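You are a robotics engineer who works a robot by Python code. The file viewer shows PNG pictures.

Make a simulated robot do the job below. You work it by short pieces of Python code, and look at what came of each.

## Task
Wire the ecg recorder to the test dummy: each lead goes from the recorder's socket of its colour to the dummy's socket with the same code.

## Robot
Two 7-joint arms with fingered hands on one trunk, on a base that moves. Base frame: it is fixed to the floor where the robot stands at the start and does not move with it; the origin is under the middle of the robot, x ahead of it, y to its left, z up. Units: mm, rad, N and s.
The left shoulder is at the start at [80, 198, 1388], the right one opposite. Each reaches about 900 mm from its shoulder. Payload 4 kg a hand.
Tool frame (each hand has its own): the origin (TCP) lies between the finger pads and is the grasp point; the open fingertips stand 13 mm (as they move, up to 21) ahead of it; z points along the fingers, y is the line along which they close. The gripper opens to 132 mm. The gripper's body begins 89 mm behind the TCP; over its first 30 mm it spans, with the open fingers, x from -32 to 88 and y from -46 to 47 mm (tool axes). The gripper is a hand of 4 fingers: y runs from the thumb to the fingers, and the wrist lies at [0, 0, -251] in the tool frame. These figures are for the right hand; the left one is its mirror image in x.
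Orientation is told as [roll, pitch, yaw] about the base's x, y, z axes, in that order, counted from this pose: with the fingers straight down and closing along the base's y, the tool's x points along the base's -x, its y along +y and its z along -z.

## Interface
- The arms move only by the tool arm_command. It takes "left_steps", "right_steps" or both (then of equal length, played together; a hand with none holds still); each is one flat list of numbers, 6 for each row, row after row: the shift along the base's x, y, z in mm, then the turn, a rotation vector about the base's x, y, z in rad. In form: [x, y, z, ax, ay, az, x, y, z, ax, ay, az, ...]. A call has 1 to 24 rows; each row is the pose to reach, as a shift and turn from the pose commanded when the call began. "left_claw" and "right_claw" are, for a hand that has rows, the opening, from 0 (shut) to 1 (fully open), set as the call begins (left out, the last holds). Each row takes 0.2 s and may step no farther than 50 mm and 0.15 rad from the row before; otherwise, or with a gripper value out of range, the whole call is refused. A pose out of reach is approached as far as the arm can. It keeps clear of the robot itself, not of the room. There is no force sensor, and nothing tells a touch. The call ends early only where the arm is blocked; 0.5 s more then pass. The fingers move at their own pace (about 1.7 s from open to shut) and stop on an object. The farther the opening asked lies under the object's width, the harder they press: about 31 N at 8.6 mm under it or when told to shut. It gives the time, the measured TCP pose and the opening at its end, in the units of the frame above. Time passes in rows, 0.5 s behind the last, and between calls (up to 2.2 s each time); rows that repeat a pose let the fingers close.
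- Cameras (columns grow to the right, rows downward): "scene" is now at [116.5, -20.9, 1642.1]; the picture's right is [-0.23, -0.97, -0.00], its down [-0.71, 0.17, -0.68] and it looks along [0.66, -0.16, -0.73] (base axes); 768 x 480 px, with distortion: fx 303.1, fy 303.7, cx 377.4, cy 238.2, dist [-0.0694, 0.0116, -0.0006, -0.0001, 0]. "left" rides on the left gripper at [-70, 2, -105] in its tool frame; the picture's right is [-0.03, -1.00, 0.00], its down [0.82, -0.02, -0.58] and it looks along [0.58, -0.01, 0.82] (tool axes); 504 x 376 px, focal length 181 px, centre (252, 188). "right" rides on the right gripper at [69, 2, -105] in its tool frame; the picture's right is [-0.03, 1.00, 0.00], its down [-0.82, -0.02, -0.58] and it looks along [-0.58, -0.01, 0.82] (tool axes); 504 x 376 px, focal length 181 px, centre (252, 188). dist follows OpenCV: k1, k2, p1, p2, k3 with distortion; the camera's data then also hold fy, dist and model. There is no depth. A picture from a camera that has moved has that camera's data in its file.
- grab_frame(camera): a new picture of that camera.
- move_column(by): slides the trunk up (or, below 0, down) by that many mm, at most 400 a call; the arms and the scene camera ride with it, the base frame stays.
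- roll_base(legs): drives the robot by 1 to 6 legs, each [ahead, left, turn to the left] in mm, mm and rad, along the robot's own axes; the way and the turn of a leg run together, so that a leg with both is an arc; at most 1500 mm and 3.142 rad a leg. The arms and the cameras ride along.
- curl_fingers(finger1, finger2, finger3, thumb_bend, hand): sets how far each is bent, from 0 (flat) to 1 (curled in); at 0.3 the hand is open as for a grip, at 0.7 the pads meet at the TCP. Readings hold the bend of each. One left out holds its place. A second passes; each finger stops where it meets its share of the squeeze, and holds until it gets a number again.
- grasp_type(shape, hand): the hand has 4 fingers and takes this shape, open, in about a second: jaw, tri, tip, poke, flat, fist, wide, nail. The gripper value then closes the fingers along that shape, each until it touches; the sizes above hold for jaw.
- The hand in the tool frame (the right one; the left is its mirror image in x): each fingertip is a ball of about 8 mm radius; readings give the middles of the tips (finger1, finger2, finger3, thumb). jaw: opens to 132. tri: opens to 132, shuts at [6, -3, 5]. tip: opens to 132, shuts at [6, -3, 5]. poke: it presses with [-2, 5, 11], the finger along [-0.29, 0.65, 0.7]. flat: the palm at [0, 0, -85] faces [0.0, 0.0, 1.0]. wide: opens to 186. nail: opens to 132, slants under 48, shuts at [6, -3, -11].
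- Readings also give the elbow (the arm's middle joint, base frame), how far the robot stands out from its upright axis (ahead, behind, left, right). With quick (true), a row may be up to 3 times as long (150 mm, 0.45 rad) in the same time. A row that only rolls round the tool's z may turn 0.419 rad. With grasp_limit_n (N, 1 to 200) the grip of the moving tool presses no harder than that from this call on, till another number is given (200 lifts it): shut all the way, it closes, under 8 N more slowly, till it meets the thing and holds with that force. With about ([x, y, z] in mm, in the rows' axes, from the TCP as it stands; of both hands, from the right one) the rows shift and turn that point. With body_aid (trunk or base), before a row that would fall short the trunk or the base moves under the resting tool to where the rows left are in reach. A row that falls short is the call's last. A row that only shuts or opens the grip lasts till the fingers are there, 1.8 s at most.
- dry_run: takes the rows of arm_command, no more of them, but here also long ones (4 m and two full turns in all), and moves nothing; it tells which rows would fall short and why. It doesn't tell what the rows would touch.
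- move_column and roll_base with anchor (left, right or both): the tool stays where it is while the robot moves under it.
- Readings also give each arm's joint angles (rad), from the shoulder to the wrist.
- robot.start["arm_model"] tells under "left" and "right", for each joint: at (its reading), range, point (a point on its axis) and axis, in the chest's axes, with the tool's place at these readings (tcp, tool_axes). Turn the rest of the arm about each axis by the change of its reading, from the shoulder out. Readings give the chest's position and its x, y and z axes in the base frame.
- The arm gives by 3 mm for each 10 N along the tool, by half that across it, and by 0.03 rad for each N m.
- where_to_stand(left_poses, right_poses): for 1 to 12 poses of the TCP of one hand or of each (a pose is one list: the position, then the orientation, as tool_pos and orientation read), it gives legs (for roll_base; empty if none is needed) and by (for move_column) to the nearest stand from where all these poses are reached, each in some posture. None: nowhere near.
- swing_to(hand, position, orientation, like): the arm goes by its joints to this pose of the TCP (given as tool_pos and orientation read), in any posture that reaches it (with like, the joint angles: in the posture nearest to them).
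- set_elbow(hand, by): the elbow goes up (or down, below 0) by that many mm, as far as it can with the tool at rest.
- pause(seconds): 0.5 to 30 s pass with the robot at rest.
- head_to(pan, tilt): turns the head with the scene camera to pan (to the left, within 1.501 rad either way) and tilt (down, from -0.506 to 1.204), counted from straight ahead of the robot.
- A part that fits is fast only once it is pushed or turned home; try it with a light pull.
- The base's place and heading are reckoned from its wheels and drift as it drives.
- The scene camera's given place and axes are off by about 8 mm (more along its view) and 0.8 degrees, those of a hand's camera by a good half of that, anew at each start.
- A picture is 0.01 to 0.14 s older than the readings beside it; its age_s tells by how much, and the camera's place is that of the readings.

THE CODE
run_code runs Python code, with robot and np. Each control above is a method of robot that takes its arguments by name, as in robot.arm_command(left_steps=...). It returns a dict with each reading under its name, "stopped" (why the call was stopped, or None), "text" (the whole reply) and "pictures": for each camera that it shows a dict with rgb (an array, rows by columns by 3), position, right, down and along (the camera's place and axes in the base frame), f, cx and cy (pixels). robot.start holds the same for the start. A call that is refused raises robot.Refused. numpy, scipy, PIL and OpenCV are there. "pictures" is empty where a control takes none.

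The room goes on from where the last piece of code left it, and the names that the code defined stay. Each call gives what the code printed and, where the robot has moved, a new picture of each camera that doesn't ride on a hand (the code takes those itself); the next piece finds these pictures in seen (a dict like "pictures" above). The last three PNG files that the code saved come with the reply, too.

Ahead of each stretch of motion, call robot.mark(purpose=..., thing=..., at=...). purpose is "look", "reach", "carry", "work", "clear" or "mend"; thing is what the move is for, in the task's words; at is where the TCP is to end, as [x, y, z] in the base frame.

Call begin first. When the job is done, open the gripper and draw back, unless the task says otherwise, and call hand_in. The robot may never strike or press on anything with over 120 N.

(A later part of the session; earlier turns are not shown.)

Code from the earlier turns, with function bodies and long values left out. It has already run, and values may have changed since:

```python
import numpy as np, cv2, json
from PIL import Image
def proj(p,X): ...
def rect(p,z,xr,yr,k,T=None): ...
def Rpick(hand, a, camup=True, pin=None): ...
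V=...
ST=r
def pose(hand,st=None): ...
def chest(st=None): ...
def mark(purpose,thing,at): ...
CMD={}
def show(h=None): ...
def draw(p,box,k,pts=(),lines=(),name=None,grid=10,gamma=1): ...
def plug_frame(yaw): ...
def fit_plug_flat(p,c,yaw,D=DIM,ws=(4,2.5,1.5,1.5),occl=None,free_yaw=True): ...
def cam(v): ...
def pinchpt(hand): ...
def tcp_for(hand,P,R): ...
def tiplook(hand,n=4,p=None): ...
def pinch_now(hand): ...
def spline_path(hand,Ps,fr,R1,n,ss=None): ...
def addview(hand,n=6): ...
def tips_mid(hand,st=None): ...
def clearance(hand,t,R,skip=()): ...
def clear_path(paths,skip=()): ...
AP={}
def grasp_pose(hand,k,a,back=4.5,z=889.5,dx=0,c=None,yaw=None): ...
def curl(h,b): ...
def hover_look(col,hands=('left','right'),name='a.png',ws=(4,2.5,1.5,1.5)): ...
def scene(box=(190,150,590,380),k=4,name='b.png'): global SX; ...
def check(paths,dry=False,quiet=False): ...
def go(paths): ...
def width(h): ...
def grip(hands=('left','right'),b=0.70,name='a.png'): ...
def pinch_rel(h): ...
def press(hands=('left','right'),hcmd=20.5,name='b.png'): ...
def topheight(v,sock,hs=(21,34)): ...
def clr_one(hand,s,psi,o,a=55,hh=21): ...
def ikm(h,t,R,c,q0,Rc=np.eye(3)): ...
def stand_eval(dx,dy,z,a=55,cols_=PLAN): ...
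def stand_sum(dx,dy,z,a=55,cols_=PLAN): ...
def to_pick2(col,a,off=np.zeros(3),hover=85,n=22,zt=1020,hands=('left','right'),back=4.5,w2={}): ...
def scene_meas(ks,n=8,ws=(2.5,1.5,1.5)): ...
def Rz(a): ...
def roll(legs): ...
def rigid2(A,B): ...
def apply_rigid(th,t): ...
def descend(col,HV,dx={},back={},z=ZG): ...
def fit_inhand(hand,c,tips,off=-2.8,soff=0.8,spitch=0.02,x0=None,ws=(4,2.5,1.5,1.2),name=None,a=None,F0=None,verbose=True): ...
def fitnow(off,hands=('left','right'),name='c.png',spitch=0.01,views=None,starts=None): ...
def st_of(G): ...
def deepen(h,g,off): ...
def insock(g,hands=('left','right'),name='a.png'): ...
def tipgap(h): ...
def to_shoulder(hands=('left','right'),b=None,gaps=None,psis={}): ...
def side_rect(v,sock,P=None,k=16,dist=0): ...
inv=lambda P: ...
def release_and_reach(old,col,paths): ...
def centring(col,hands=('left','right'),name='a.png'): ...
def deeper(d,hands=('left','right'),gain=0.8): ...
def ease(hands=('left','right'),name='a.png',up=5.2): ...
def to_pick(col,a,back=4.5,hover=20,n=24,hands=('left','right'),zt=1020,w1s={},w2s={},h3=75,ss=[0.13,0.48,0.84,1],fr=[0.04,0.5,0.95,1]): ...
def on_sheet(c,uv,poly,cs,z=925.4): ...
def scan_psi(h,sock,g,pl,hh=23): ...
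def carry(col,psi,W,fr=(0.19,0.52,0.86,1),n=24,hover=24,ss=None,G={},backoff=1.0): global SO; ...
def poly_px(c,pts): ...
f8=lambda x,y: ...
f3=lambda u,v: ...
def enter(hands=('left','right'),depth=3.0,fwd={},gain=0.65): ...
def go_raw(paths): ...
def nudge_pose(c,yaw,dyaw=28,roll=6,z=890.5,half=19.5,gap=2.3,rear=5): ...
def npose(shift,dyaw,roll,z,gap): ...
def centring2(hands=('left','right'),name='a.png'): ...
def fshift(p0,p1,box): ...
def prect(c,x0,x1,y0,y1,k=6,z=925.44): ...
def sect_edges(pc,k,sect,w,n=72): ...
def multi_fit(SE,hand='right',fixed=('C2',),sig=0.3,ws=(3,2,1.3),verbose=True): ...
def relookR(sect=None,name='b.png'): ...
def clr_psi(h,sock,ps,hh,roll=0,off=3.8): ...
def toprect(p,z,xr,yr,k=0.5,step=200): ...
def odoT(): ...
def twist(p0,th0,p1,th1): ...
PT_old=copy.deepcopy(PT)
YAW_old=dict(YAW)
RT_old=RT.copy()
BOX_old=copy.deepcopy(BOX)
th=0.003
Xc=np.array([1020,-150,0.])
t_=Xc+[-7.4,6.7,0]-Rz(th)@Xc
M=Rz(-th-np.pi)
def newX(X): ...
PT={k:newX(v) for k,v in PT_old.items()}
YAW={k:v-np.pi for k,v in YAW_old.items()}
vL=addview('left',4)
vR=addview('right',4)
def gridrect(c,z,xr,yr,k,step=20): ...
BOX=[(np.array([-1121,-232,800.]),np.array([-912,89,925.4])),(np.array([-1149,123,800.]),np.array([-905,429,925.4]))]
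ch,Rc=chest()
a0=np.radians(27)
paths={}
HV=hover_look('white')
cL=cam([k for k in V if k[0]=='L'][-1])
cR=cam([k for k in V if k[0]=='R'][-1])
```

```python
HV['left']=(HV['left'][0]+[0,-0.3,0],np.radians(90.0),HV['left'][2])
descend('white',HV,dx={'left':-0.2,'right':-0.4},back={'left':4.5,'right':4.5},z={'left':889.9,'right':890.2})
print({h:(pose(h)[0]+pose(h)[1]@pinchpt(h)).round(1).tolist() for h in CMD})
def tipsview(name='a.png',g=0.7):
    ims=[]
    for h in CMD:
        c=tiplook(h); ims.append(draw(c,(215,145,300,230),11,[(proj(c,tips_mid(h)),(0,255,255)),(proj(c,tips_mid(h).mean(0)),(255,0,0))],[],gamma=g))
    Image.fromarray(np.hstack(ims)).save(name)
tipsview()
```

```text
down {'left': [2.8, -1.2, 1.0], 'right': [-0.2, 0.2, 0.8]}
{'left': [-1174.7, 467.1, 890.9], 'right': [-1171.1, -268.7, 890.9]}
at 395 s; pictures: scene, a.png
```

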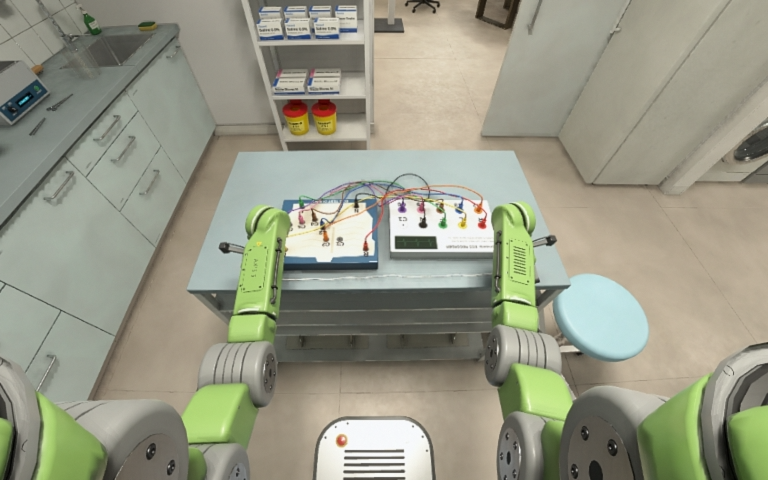

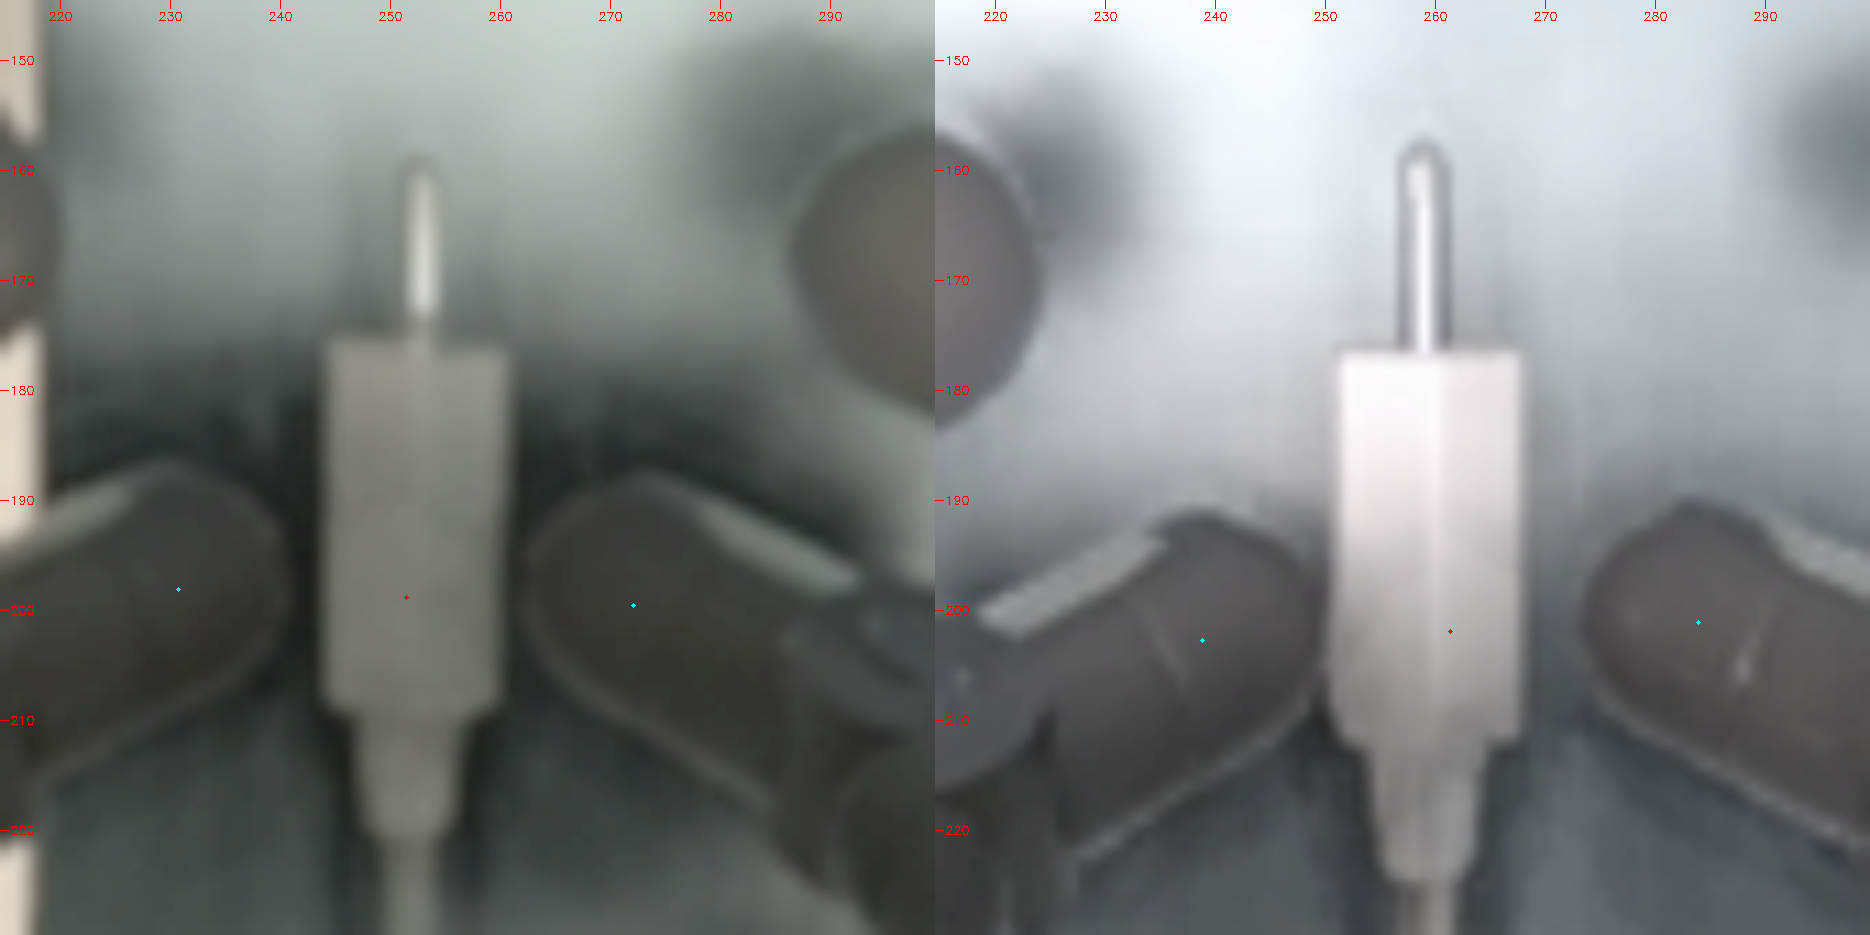

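```python
grip(name='b.png'); tipsview()
```

```text
left width 24.1 [[18.2, 8.2, 6.4], [17.5, -15.8, 8.0]] err [ 3.16 -0.53  3.14]
right width 25.3 [[-17.6, 10.3, 6.4], [-17.8, -15.0, 7.0]] err [-0.67  1.14  2.17]
at 398 s; pictures: scene, b.png, a.png
```

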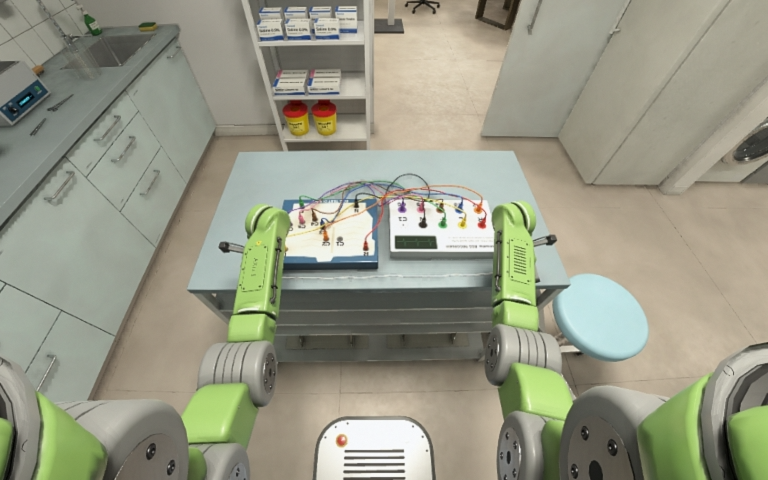

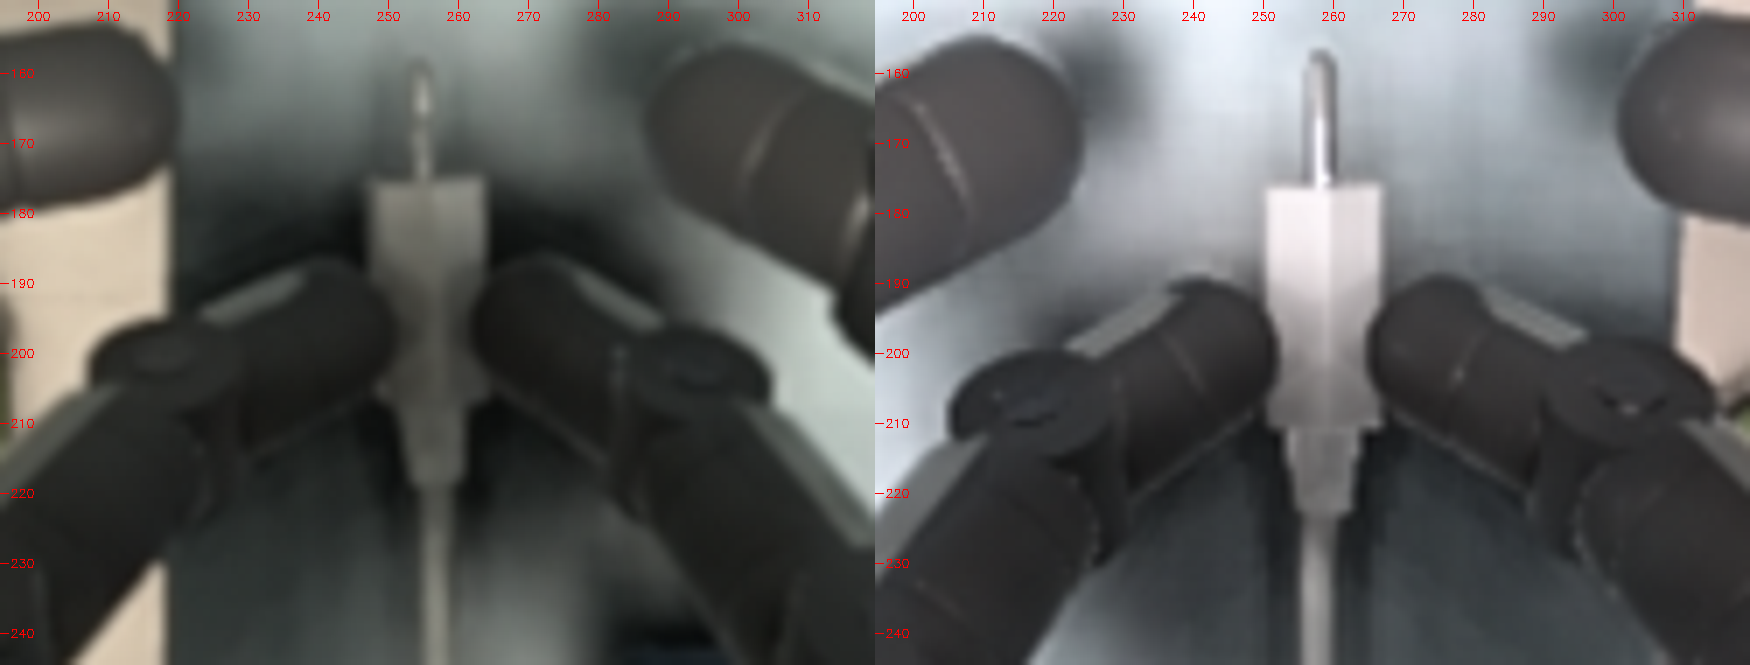

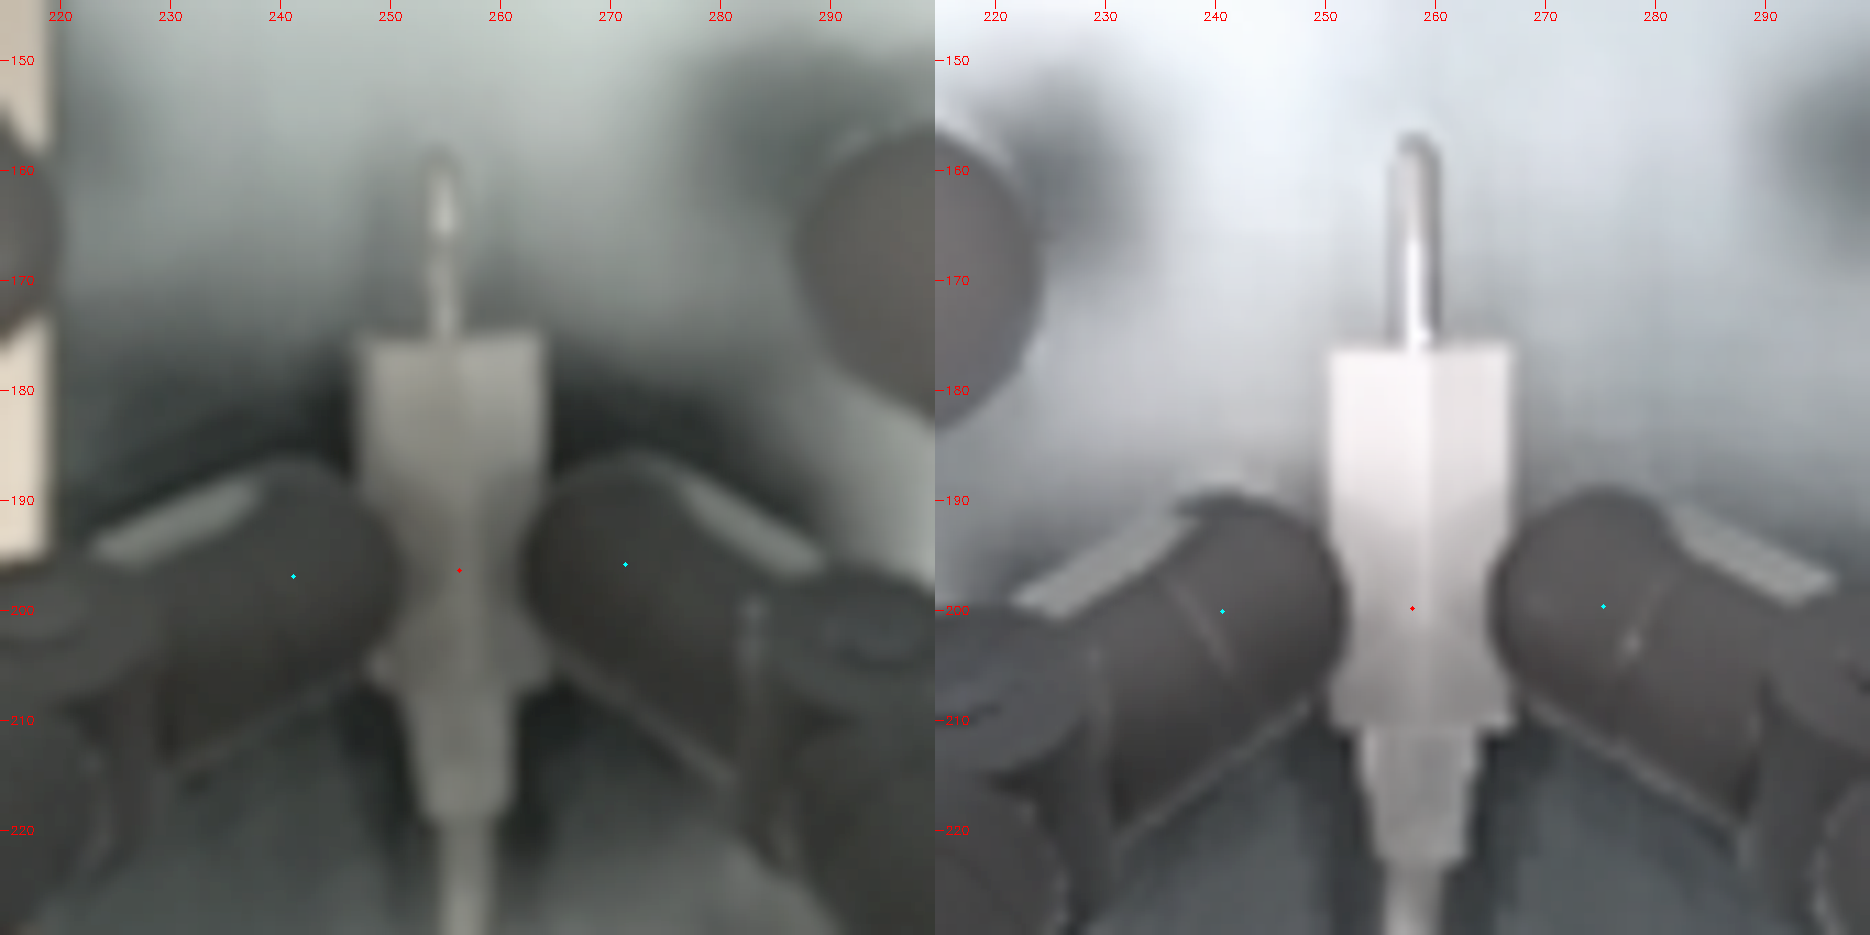

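```python
paths={}
for h,dx in (('left',-5),('right',-15)):
    t,R=CMD[h]; paths[h]=[(t+np.array(d,float),R) for d in ([0.25*dx,1,6],[0.75*dx,8,10],[dx,22,11],[dx,38,10],[dx,50,7],[dx,54,3],[dx,54,0.8])]
clear_path(paths); mark('carry','white lead',paths['left'][-1][0]); go(paths)
print({h:(round(width(h),1),tips_mid(h).tolist(),(pose(h)[0]-CMD[h][0]).round(1).tolist()) for h in CMD}); tipsview()
cL=cam(addview('left',4)); cR=cam(addview('right',4))
Image.fromarray(np.hstack([gridrect(cL,885.9,(-1220,-1100),(420,580),5.5),gridrect(cR,885.9,(-1220,-1100),(-280,-120),5.5)])).save('b.png')
```

```text
left {'table': '2@6', 'box': '12@0', 'plugs': '46@0'}
right {'table': '3@6', 'box': '11@0', 'plugs': '90@6'}
hands apart 427
{'left': (16.9, [[18.1, 8.9, 5.1], [17.5, -7.8, 7.3]], [1.2, -1.6, 2.0]), 'right': (18.5, [[-18.3, 9.6, 6.4], [-17.7, -8.9, 5.8]], [-1.3, 0.2, 0.9])}
at 400 s; pictures: scene, a.png, b.png
```

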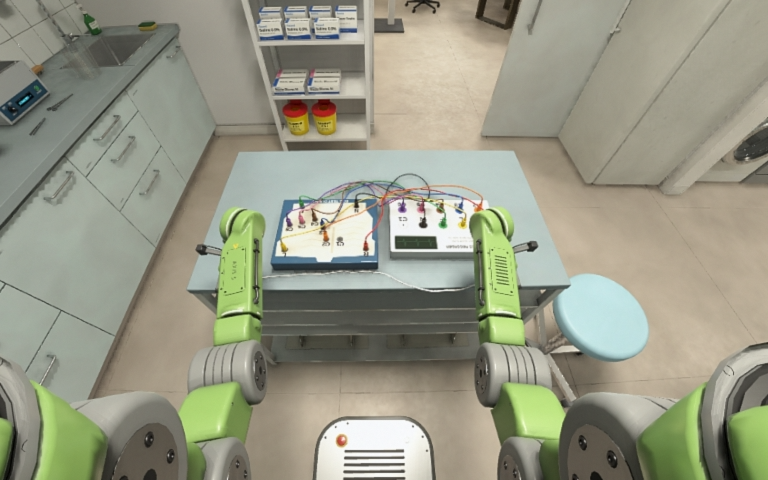

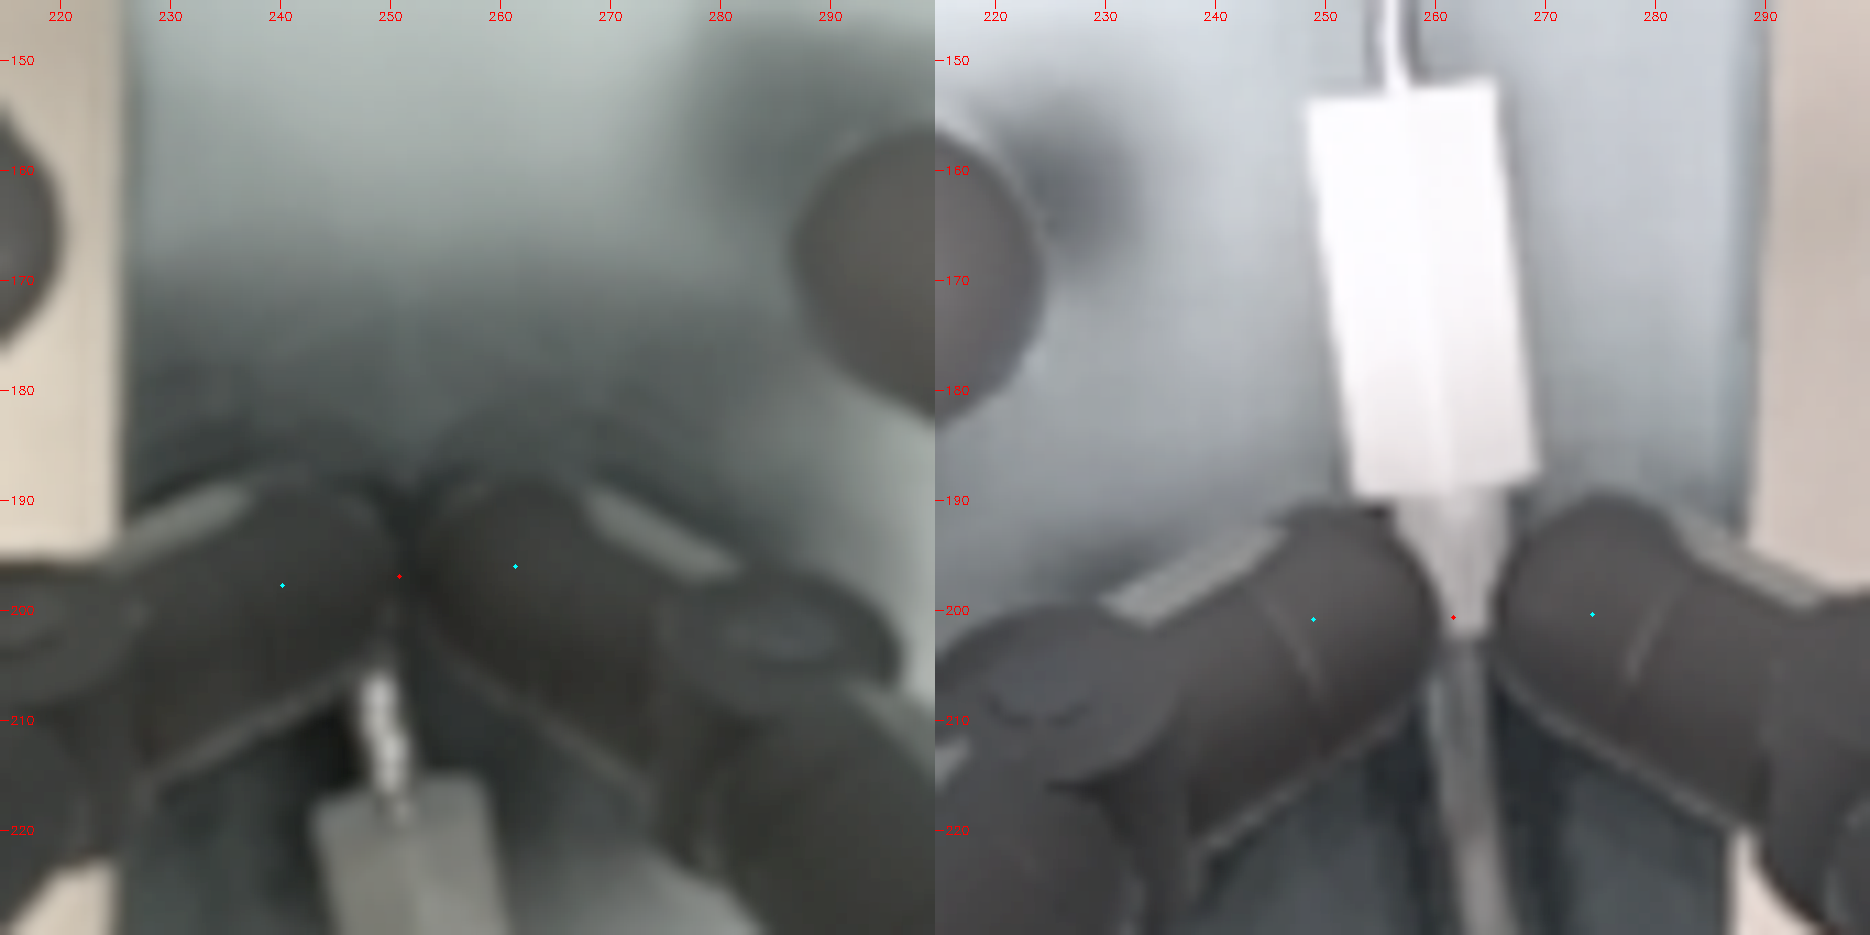

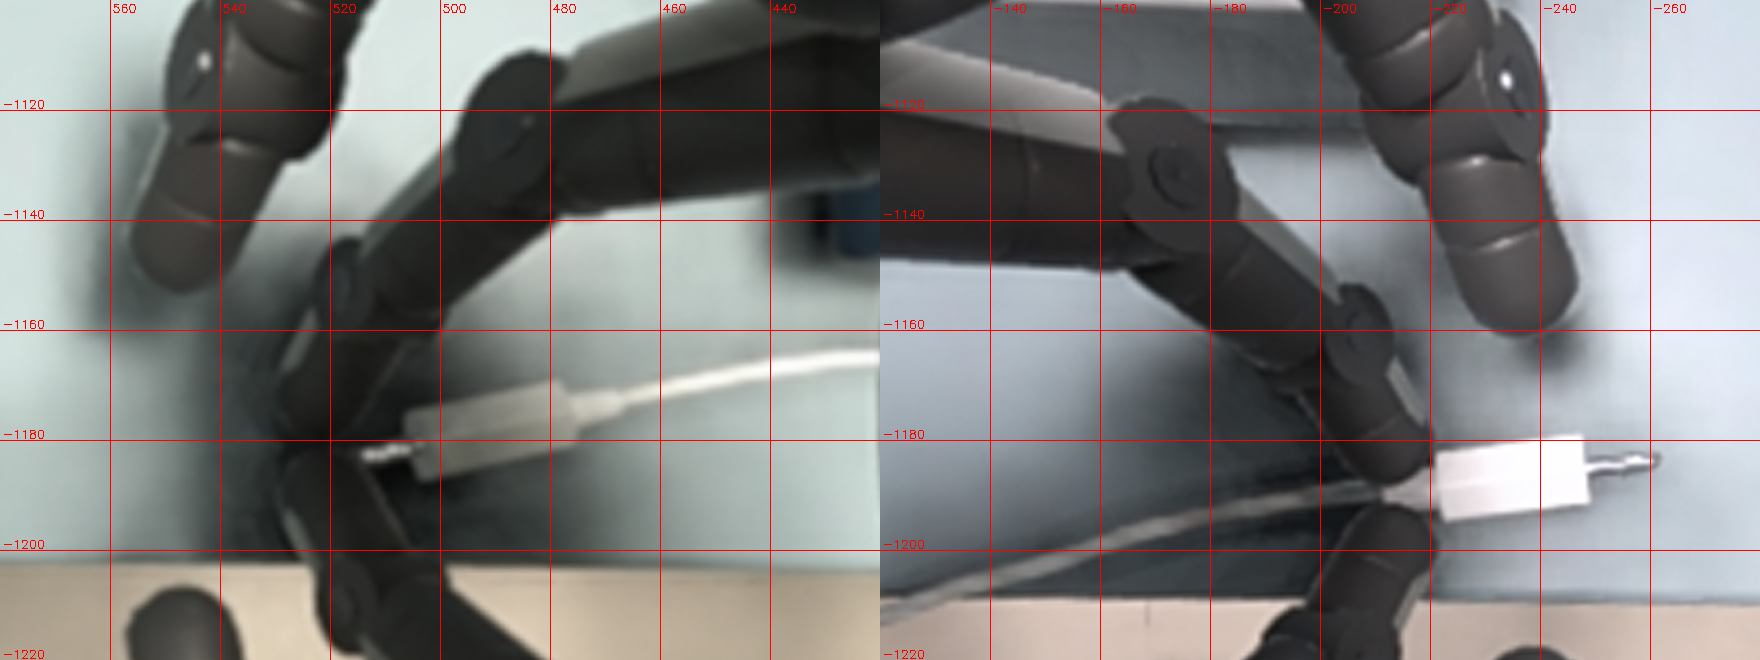

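```python
BOX[0][0][0]=-1124
for k,c,c0,y0 in (('p_whiteL',cL,[-1178.3,491.5],101),('p_whiteR',cR,[-1187,-235],-83.5)):
    f=fit_plug_flat(c,np.r_[c0,885.92],np.radians(y0),ws=(2,1.5,1.2)); print(k,f[0],np.degrees(f[1]),f[2])
PT['p_whiteL']=np.array([-1178.3,491.5,885.92]); YAW['p_whiteL']=np.radians(101); PT['p_whiteR']=np.array([-1187,-235,885.92]); YAW['p_whiteR']=np.radians(-83.5)
for aa in (30,35,40,45,50,57):
    s='a %d:'%aa
    for yw in (101,95,90,85,80,75):
        P,R=grasp_pose('left',None,np.radians(aa),4,889,0,PT['p_whiteL'],np.radians(yw)); s+=' %d:%.0f'%(yw,clearance('left',tcp_for('left',P,R),R)['box'])
    P,R=grasp_pose('right','p_whiteR',np.radians(aa),5,889); print(s,'| right %.0f'%clearance('right',tcp_for('right',P,R),R)['box'])
for dy in (20,30,40):
    print(dy,[(yw,round(float(clearance('left',tcp_for('left',*grasp_pose('left',None,np.radians(57),5,889,0,PT['p_whiteL']+[0,dy,0],np.radians(yw))),grasp_pose('left',None,np.radians(57),5,889,0,PT['p_whiteL'],np.radians(yw))[1])['box']),1)) for yw in (100,95,90,85)])
scene((230,230,530,320),6)
```

```text
p_whiteL [-1178.42   492.27   885.92] 104.4638760305811 0.20920519387525305
p_whiteR [-1186.41  -235.6    885.92] -83.70448820637709 0.384149621959625
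a 30: 101:29 95:25 90:22 85:19 80:17 75:14 | right 13
a 35: 101:23 95:19 90:16 85:13 80:11 75:9 | right 13
a 40: 101:17 95:14 90:11 85:8 80:6 75:4 | right 13
a 45: 101:10 95:8 90:5 85:2 80:0 75:-0 | right 13
a 50: 101:4 95:2 90:0 85:-3 80:-5 75:-4 | right 14
a 57: 101:-5 95:-5 90:-5 85:-9 80:-11 75:-5 | right 14
20 [(100, 3.5), (95, 2.5), (90, 2.0), (85, -0.3)]
30 [(100, 5.2), (95, 5.0), (90, 5.1), (85, 5.3)]
40 [(100, 8.0), (95, 6.7), (90, 6.1), (85, 8.0)]
at 400 s; pictures: b.png
```

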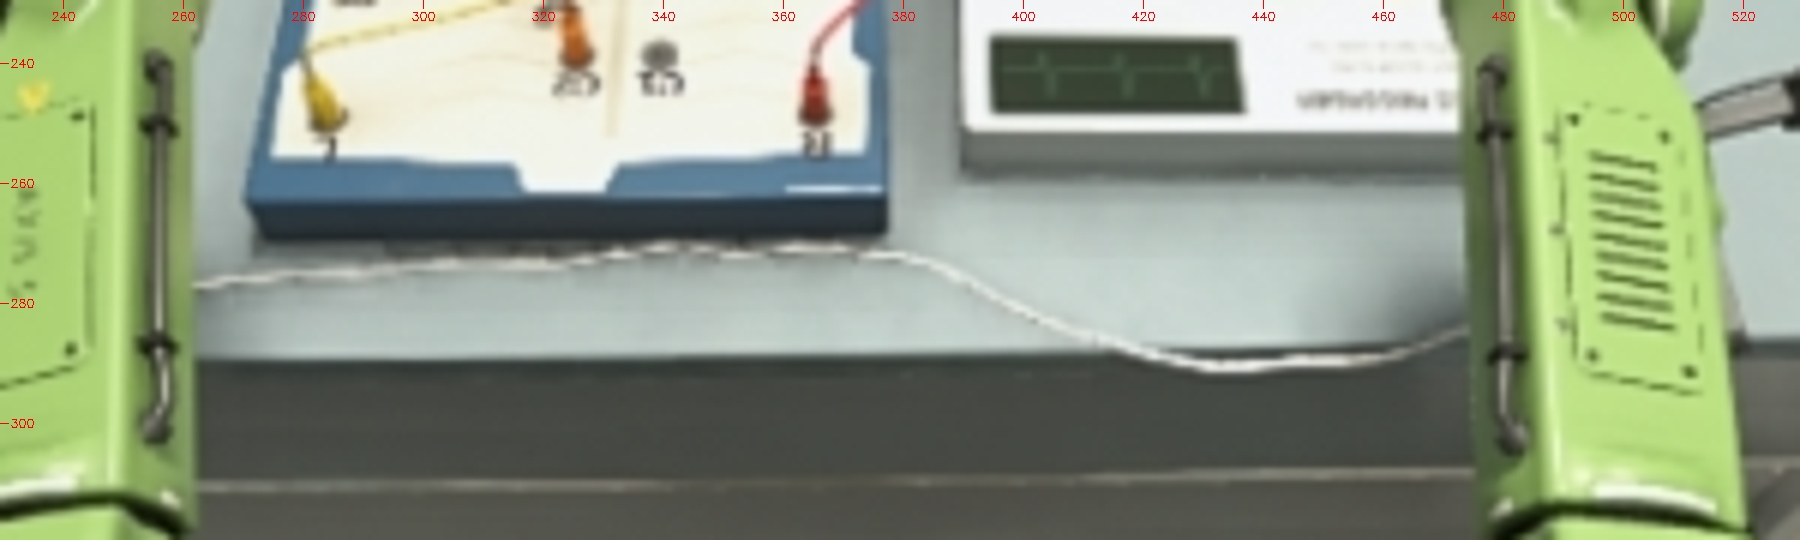

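```python
PT['p_whiteL']=np.array([-1178.4,492.0,885.92]); YAW['p_whiteL']=np.radians(103); PT['p_whiteR']=np.array([-1186.6,-235.4,885.92]); YAW['p_whiteR']=np.radians(-83.7)
AP['left']=np.radians(45); AP['right']=np.radians(57); paths={}
for h in ('left','right'):
    P,R=grasp_pose(h,'p_white'+h[0].upper(),AP[h],5); P0=pinch_now(h)
    paths[h]=spline_path(h,[P0+[0,0,12],P+[0,0,18]],[0.12,1],R,7,ss=[0.28,1])
clear_path(paths); assert check(paths,quiet=True)
mark('mend','plugs of the white lead',paths['left'][-1][0])
for h in paths: curl(h,0.65)
go(paths); HV=hover_look('white',ws=(3,2,1.5,1.2))
scene((230,230,530,320),6)
```

```text
left {'table': '10@0', 'box': '25@6', 'plugs': '33@6'}
right {'table': '10@0', 'box': '13@0', 'plugs': '91@0'}
hands apart 249
left p_whiteL shift [-1.59 -0.6   0.  ] yaw 101.6 res 0.17 n 69 bias [ 1.27 -1.14  0.16]
right p_whiteR shift [-1.39 -3.23  0.  ] yaw -80.8 res 0.19 n 64 bias [-0.03  0.45 -0.68]
at 404 s; pictures: scene, a.png, b.png
```

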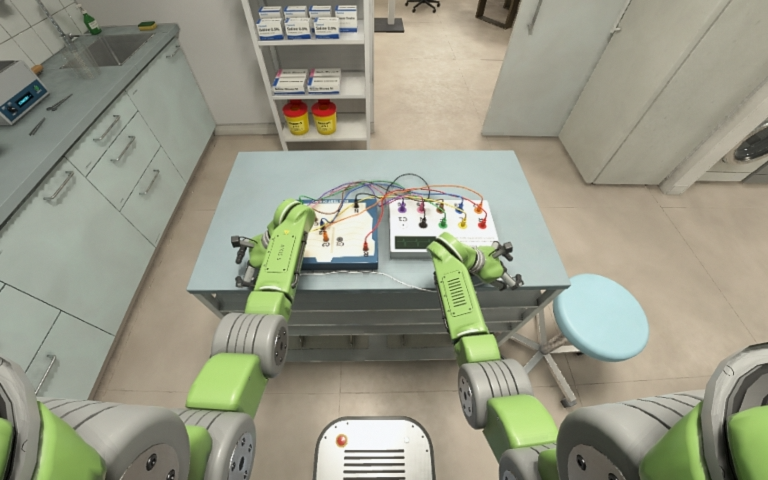

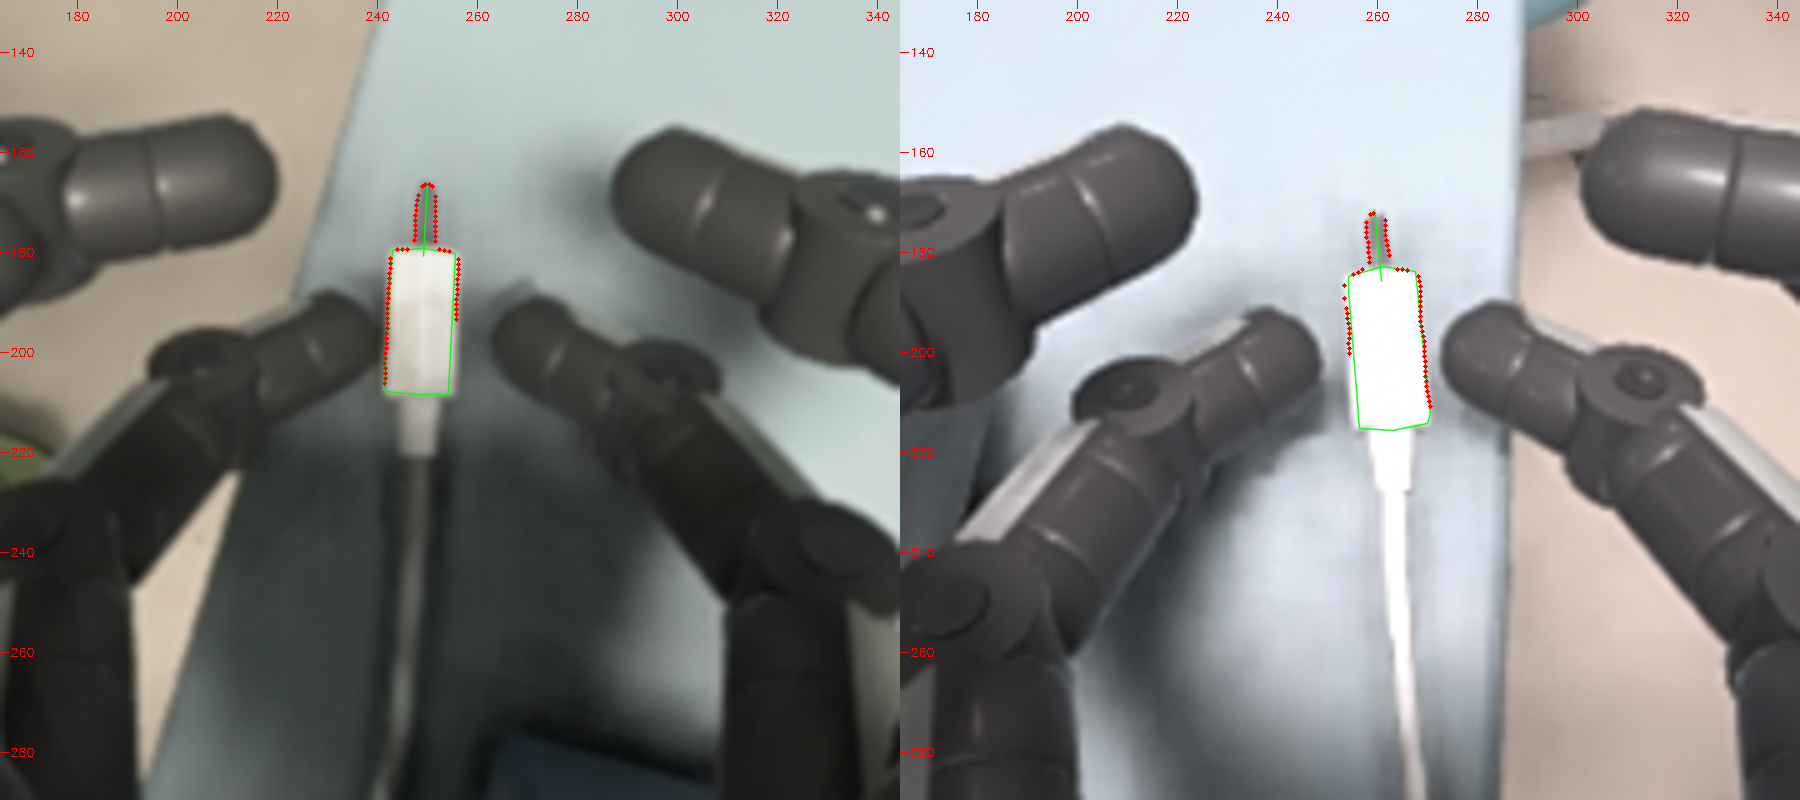

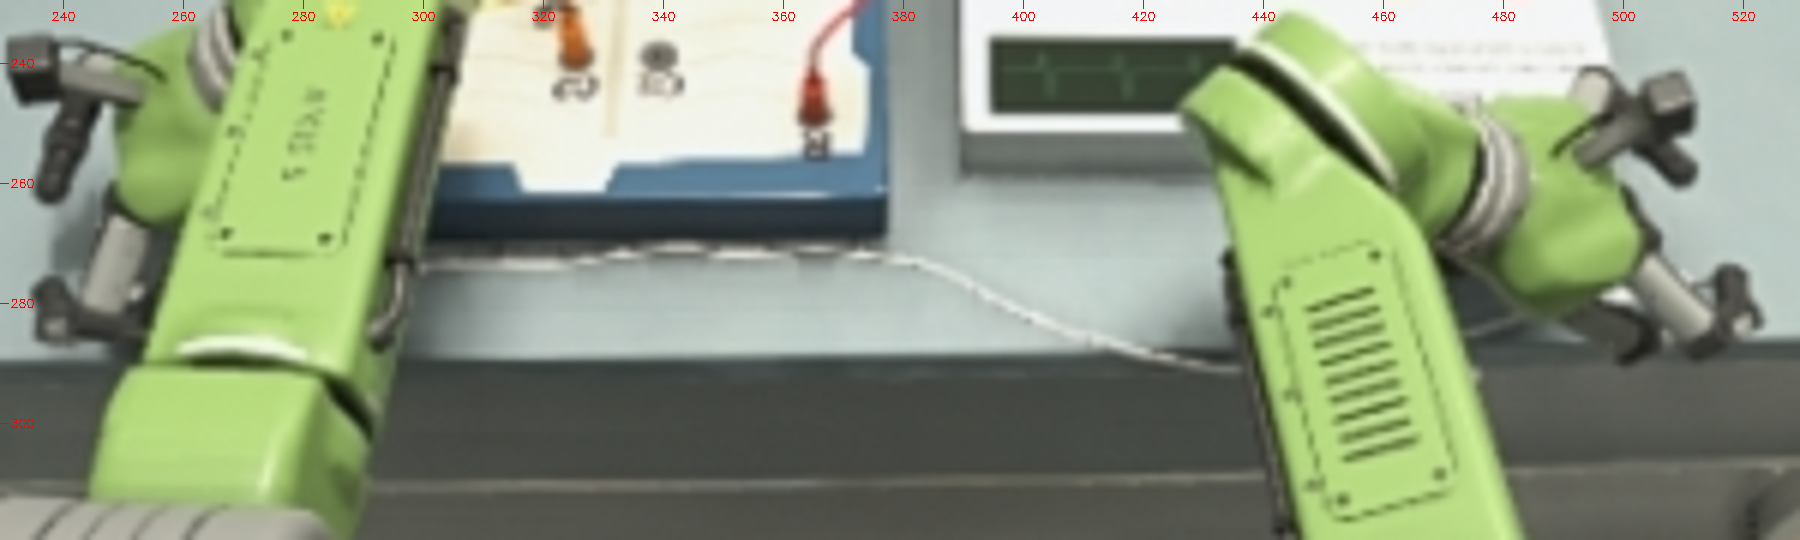

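```python
HV['right']=(HV['right'][0],np.radians(-82.5),HV['right'][2])
descend('white',HV,dx={'left':-0.3,'right':-0.2},back={'left':5,'right':5},z={'left':888.9,'right':889.1})
centring2(name='b.png'); tipsview(); print({h:clearance(h,*pose(h))['box'] for h in CMD})
```

```text
down {'left': [1.4, -2.0, 0.9], 'right': [0.5, -0.1, -0.5]}
left [ 4.49 -1.65 -3.32] [0.54 1.09 8.81] y in tool -1.55 pinch [-1179.16   485.64   889.73]
right [ 4.64  0.03 -3.3 ] [ 0.07  1.15 13.66] y in tool -0.43 pinch [-1188.4   -234.32   888.77]
{'left': np.float64(10.109253309055134), 'right': np.float64(13.462088602837863)}
at 405 s; pictures: scene, b.png, a.png
```

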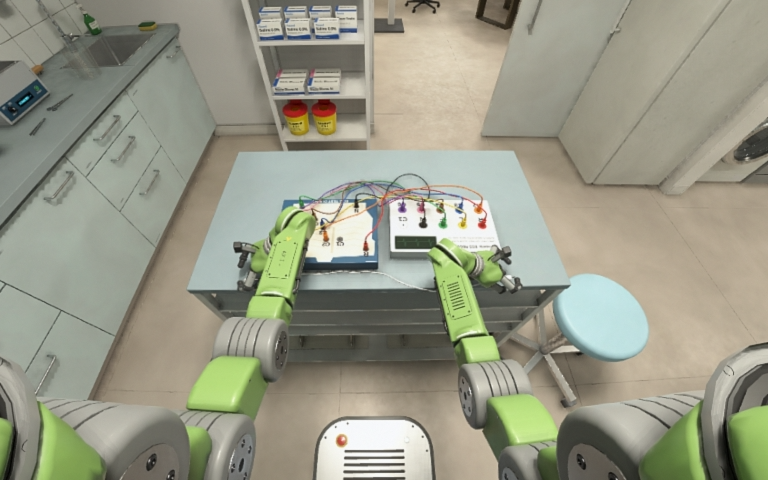

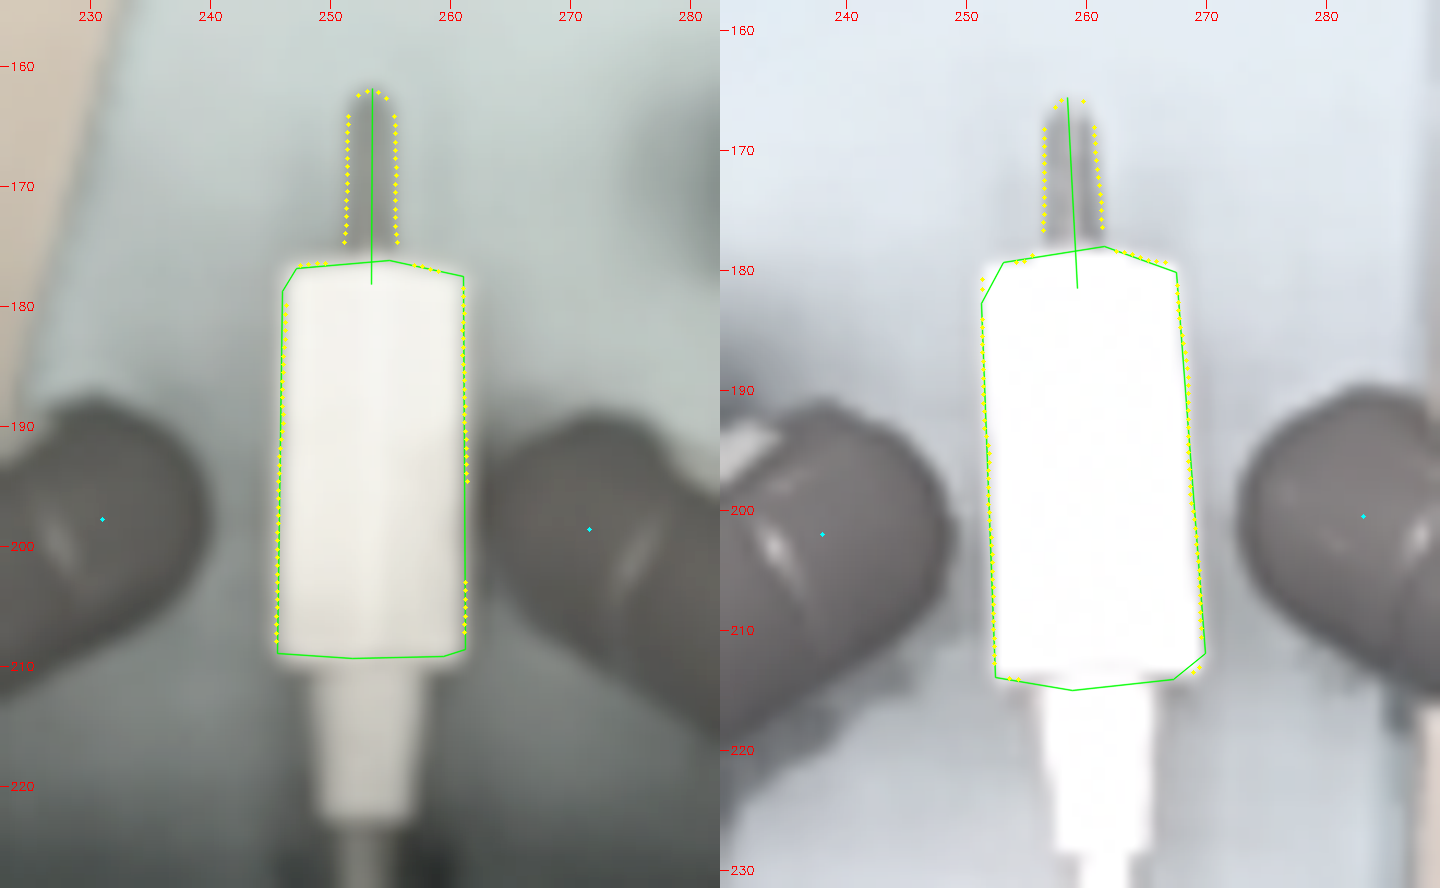

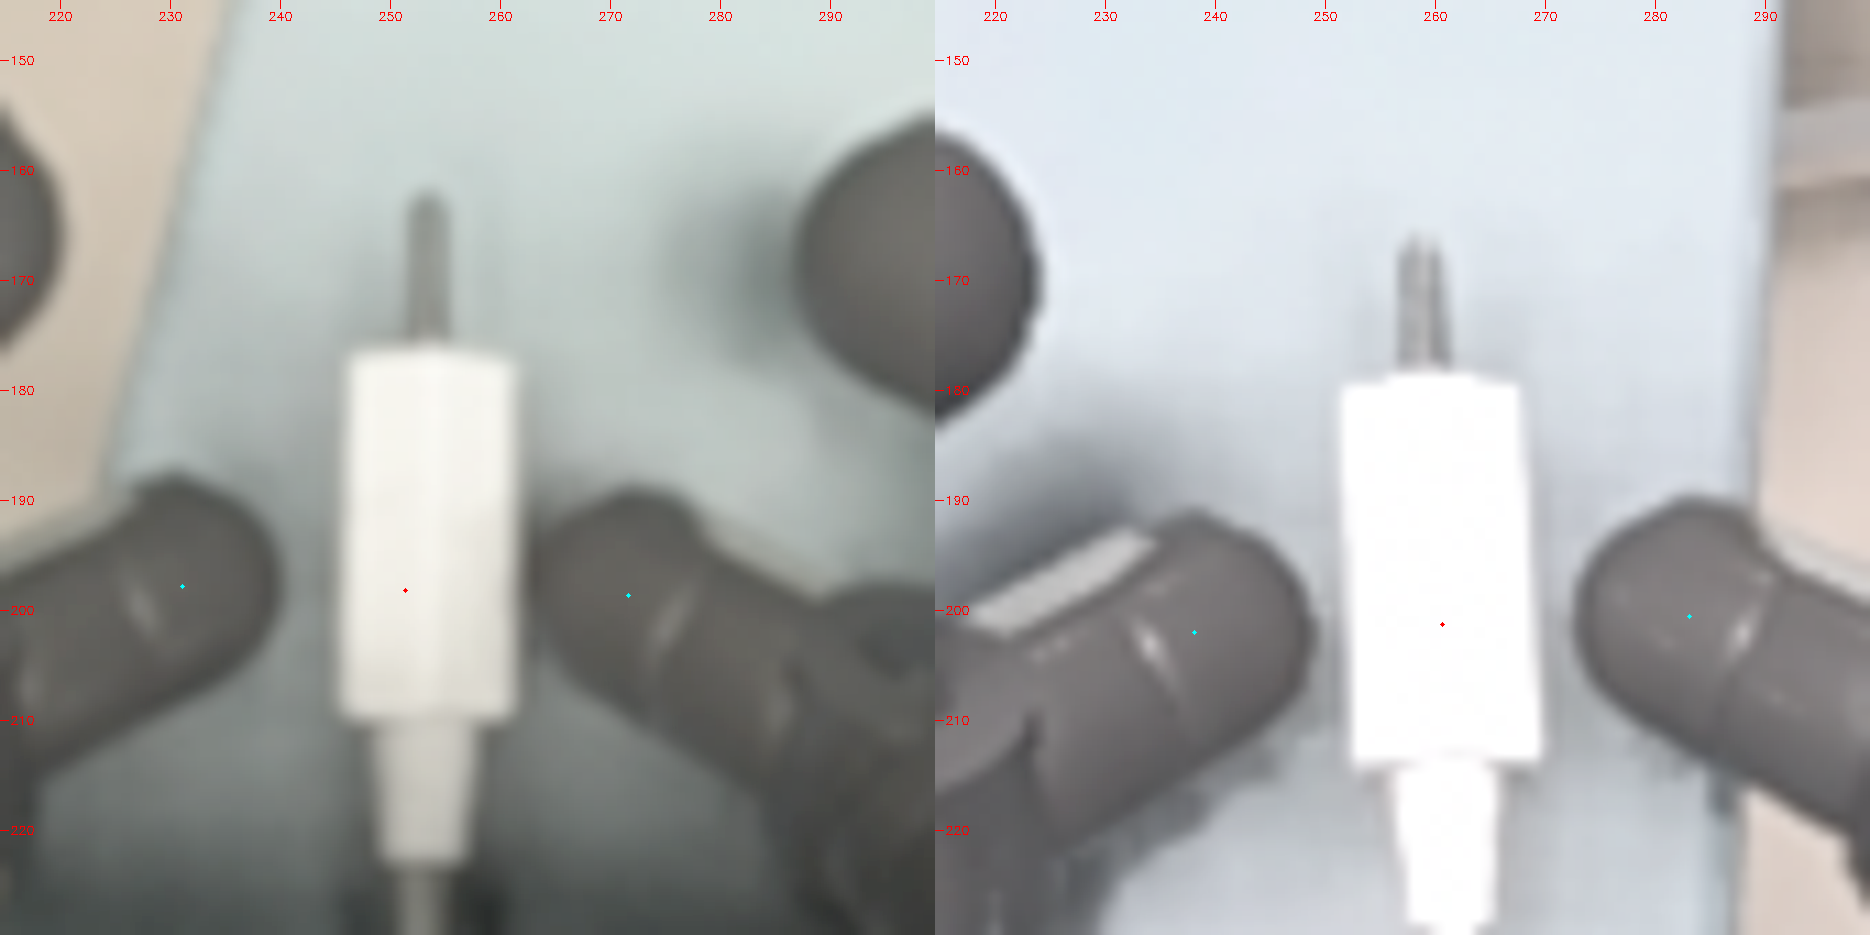

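```python
grip(name='b.png')
if all(21.5<width(h)<26.3 for h in CMD):
    P0=pinch_now('left'); R=Rpick('left',AP['left'],pin=plug_frame(np.radians(95))[:,0])
    pl=spline_path('left',[P0+[0.5,8,1.2],P0+[2.5,31,1.2]],[0.2,1],R,7,ss=[0.3,1])
    P0=pinch_now('right'); R=Rpick('right',AP['right'],pin=plug_frame(np.radians(-88))[:,0])
    pr=spline_path('right',[P0+[0,3,8],P0+[3,18,16]],[0.2,1],R,7,ss=[0.3,1])
    paths={'left':pl,'right':pr}; clear_path(paths); print(np.linalg.norm(pl[-1][0]+pl[-1][1]@pinchpt('left')-pr[-1][0]-pr[-1][1]@pinchpt('right')))
    mark('carry','white lead',pl[-1][0]); go(paths)
    print({h:(round(width(h),1),tips_mid(h).tolist(),(pose(h)[0]-CMD[h][0]).round(1).tolist()) for h in CMD}); tipsview()
```

```text
left width 25.2 [[17.4, 9.9, 6.4], [18.4, -15.2, 7.7]] err [ 1.28 -2.24  3.59]
right width 25.6 [[-18.5, 14.0, 8.2], [-17.6, -11.5, 6.6]] err [0.5  0.88 0.58]
left {'table': '1@0', 'box': '13@0', 'plugs': '28@0'}
right {'table': '5@0', 'box': '10@6', 'plugs': '89@6'}
hands apart 253
734.9709259575775
{'left': (23.8, [[17.7, 6.3, 5.0], [17.9, -17.2, 8.6]], [1.8, -3.4, 3.3]), 'right': (24.6, [[-17.7, 17.5, 9.3], [-17.3, -7.0, 6.9]], [0.8, -0.1, 0.6])}
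at 410 s; pictures: scene, b.png, a.png
```

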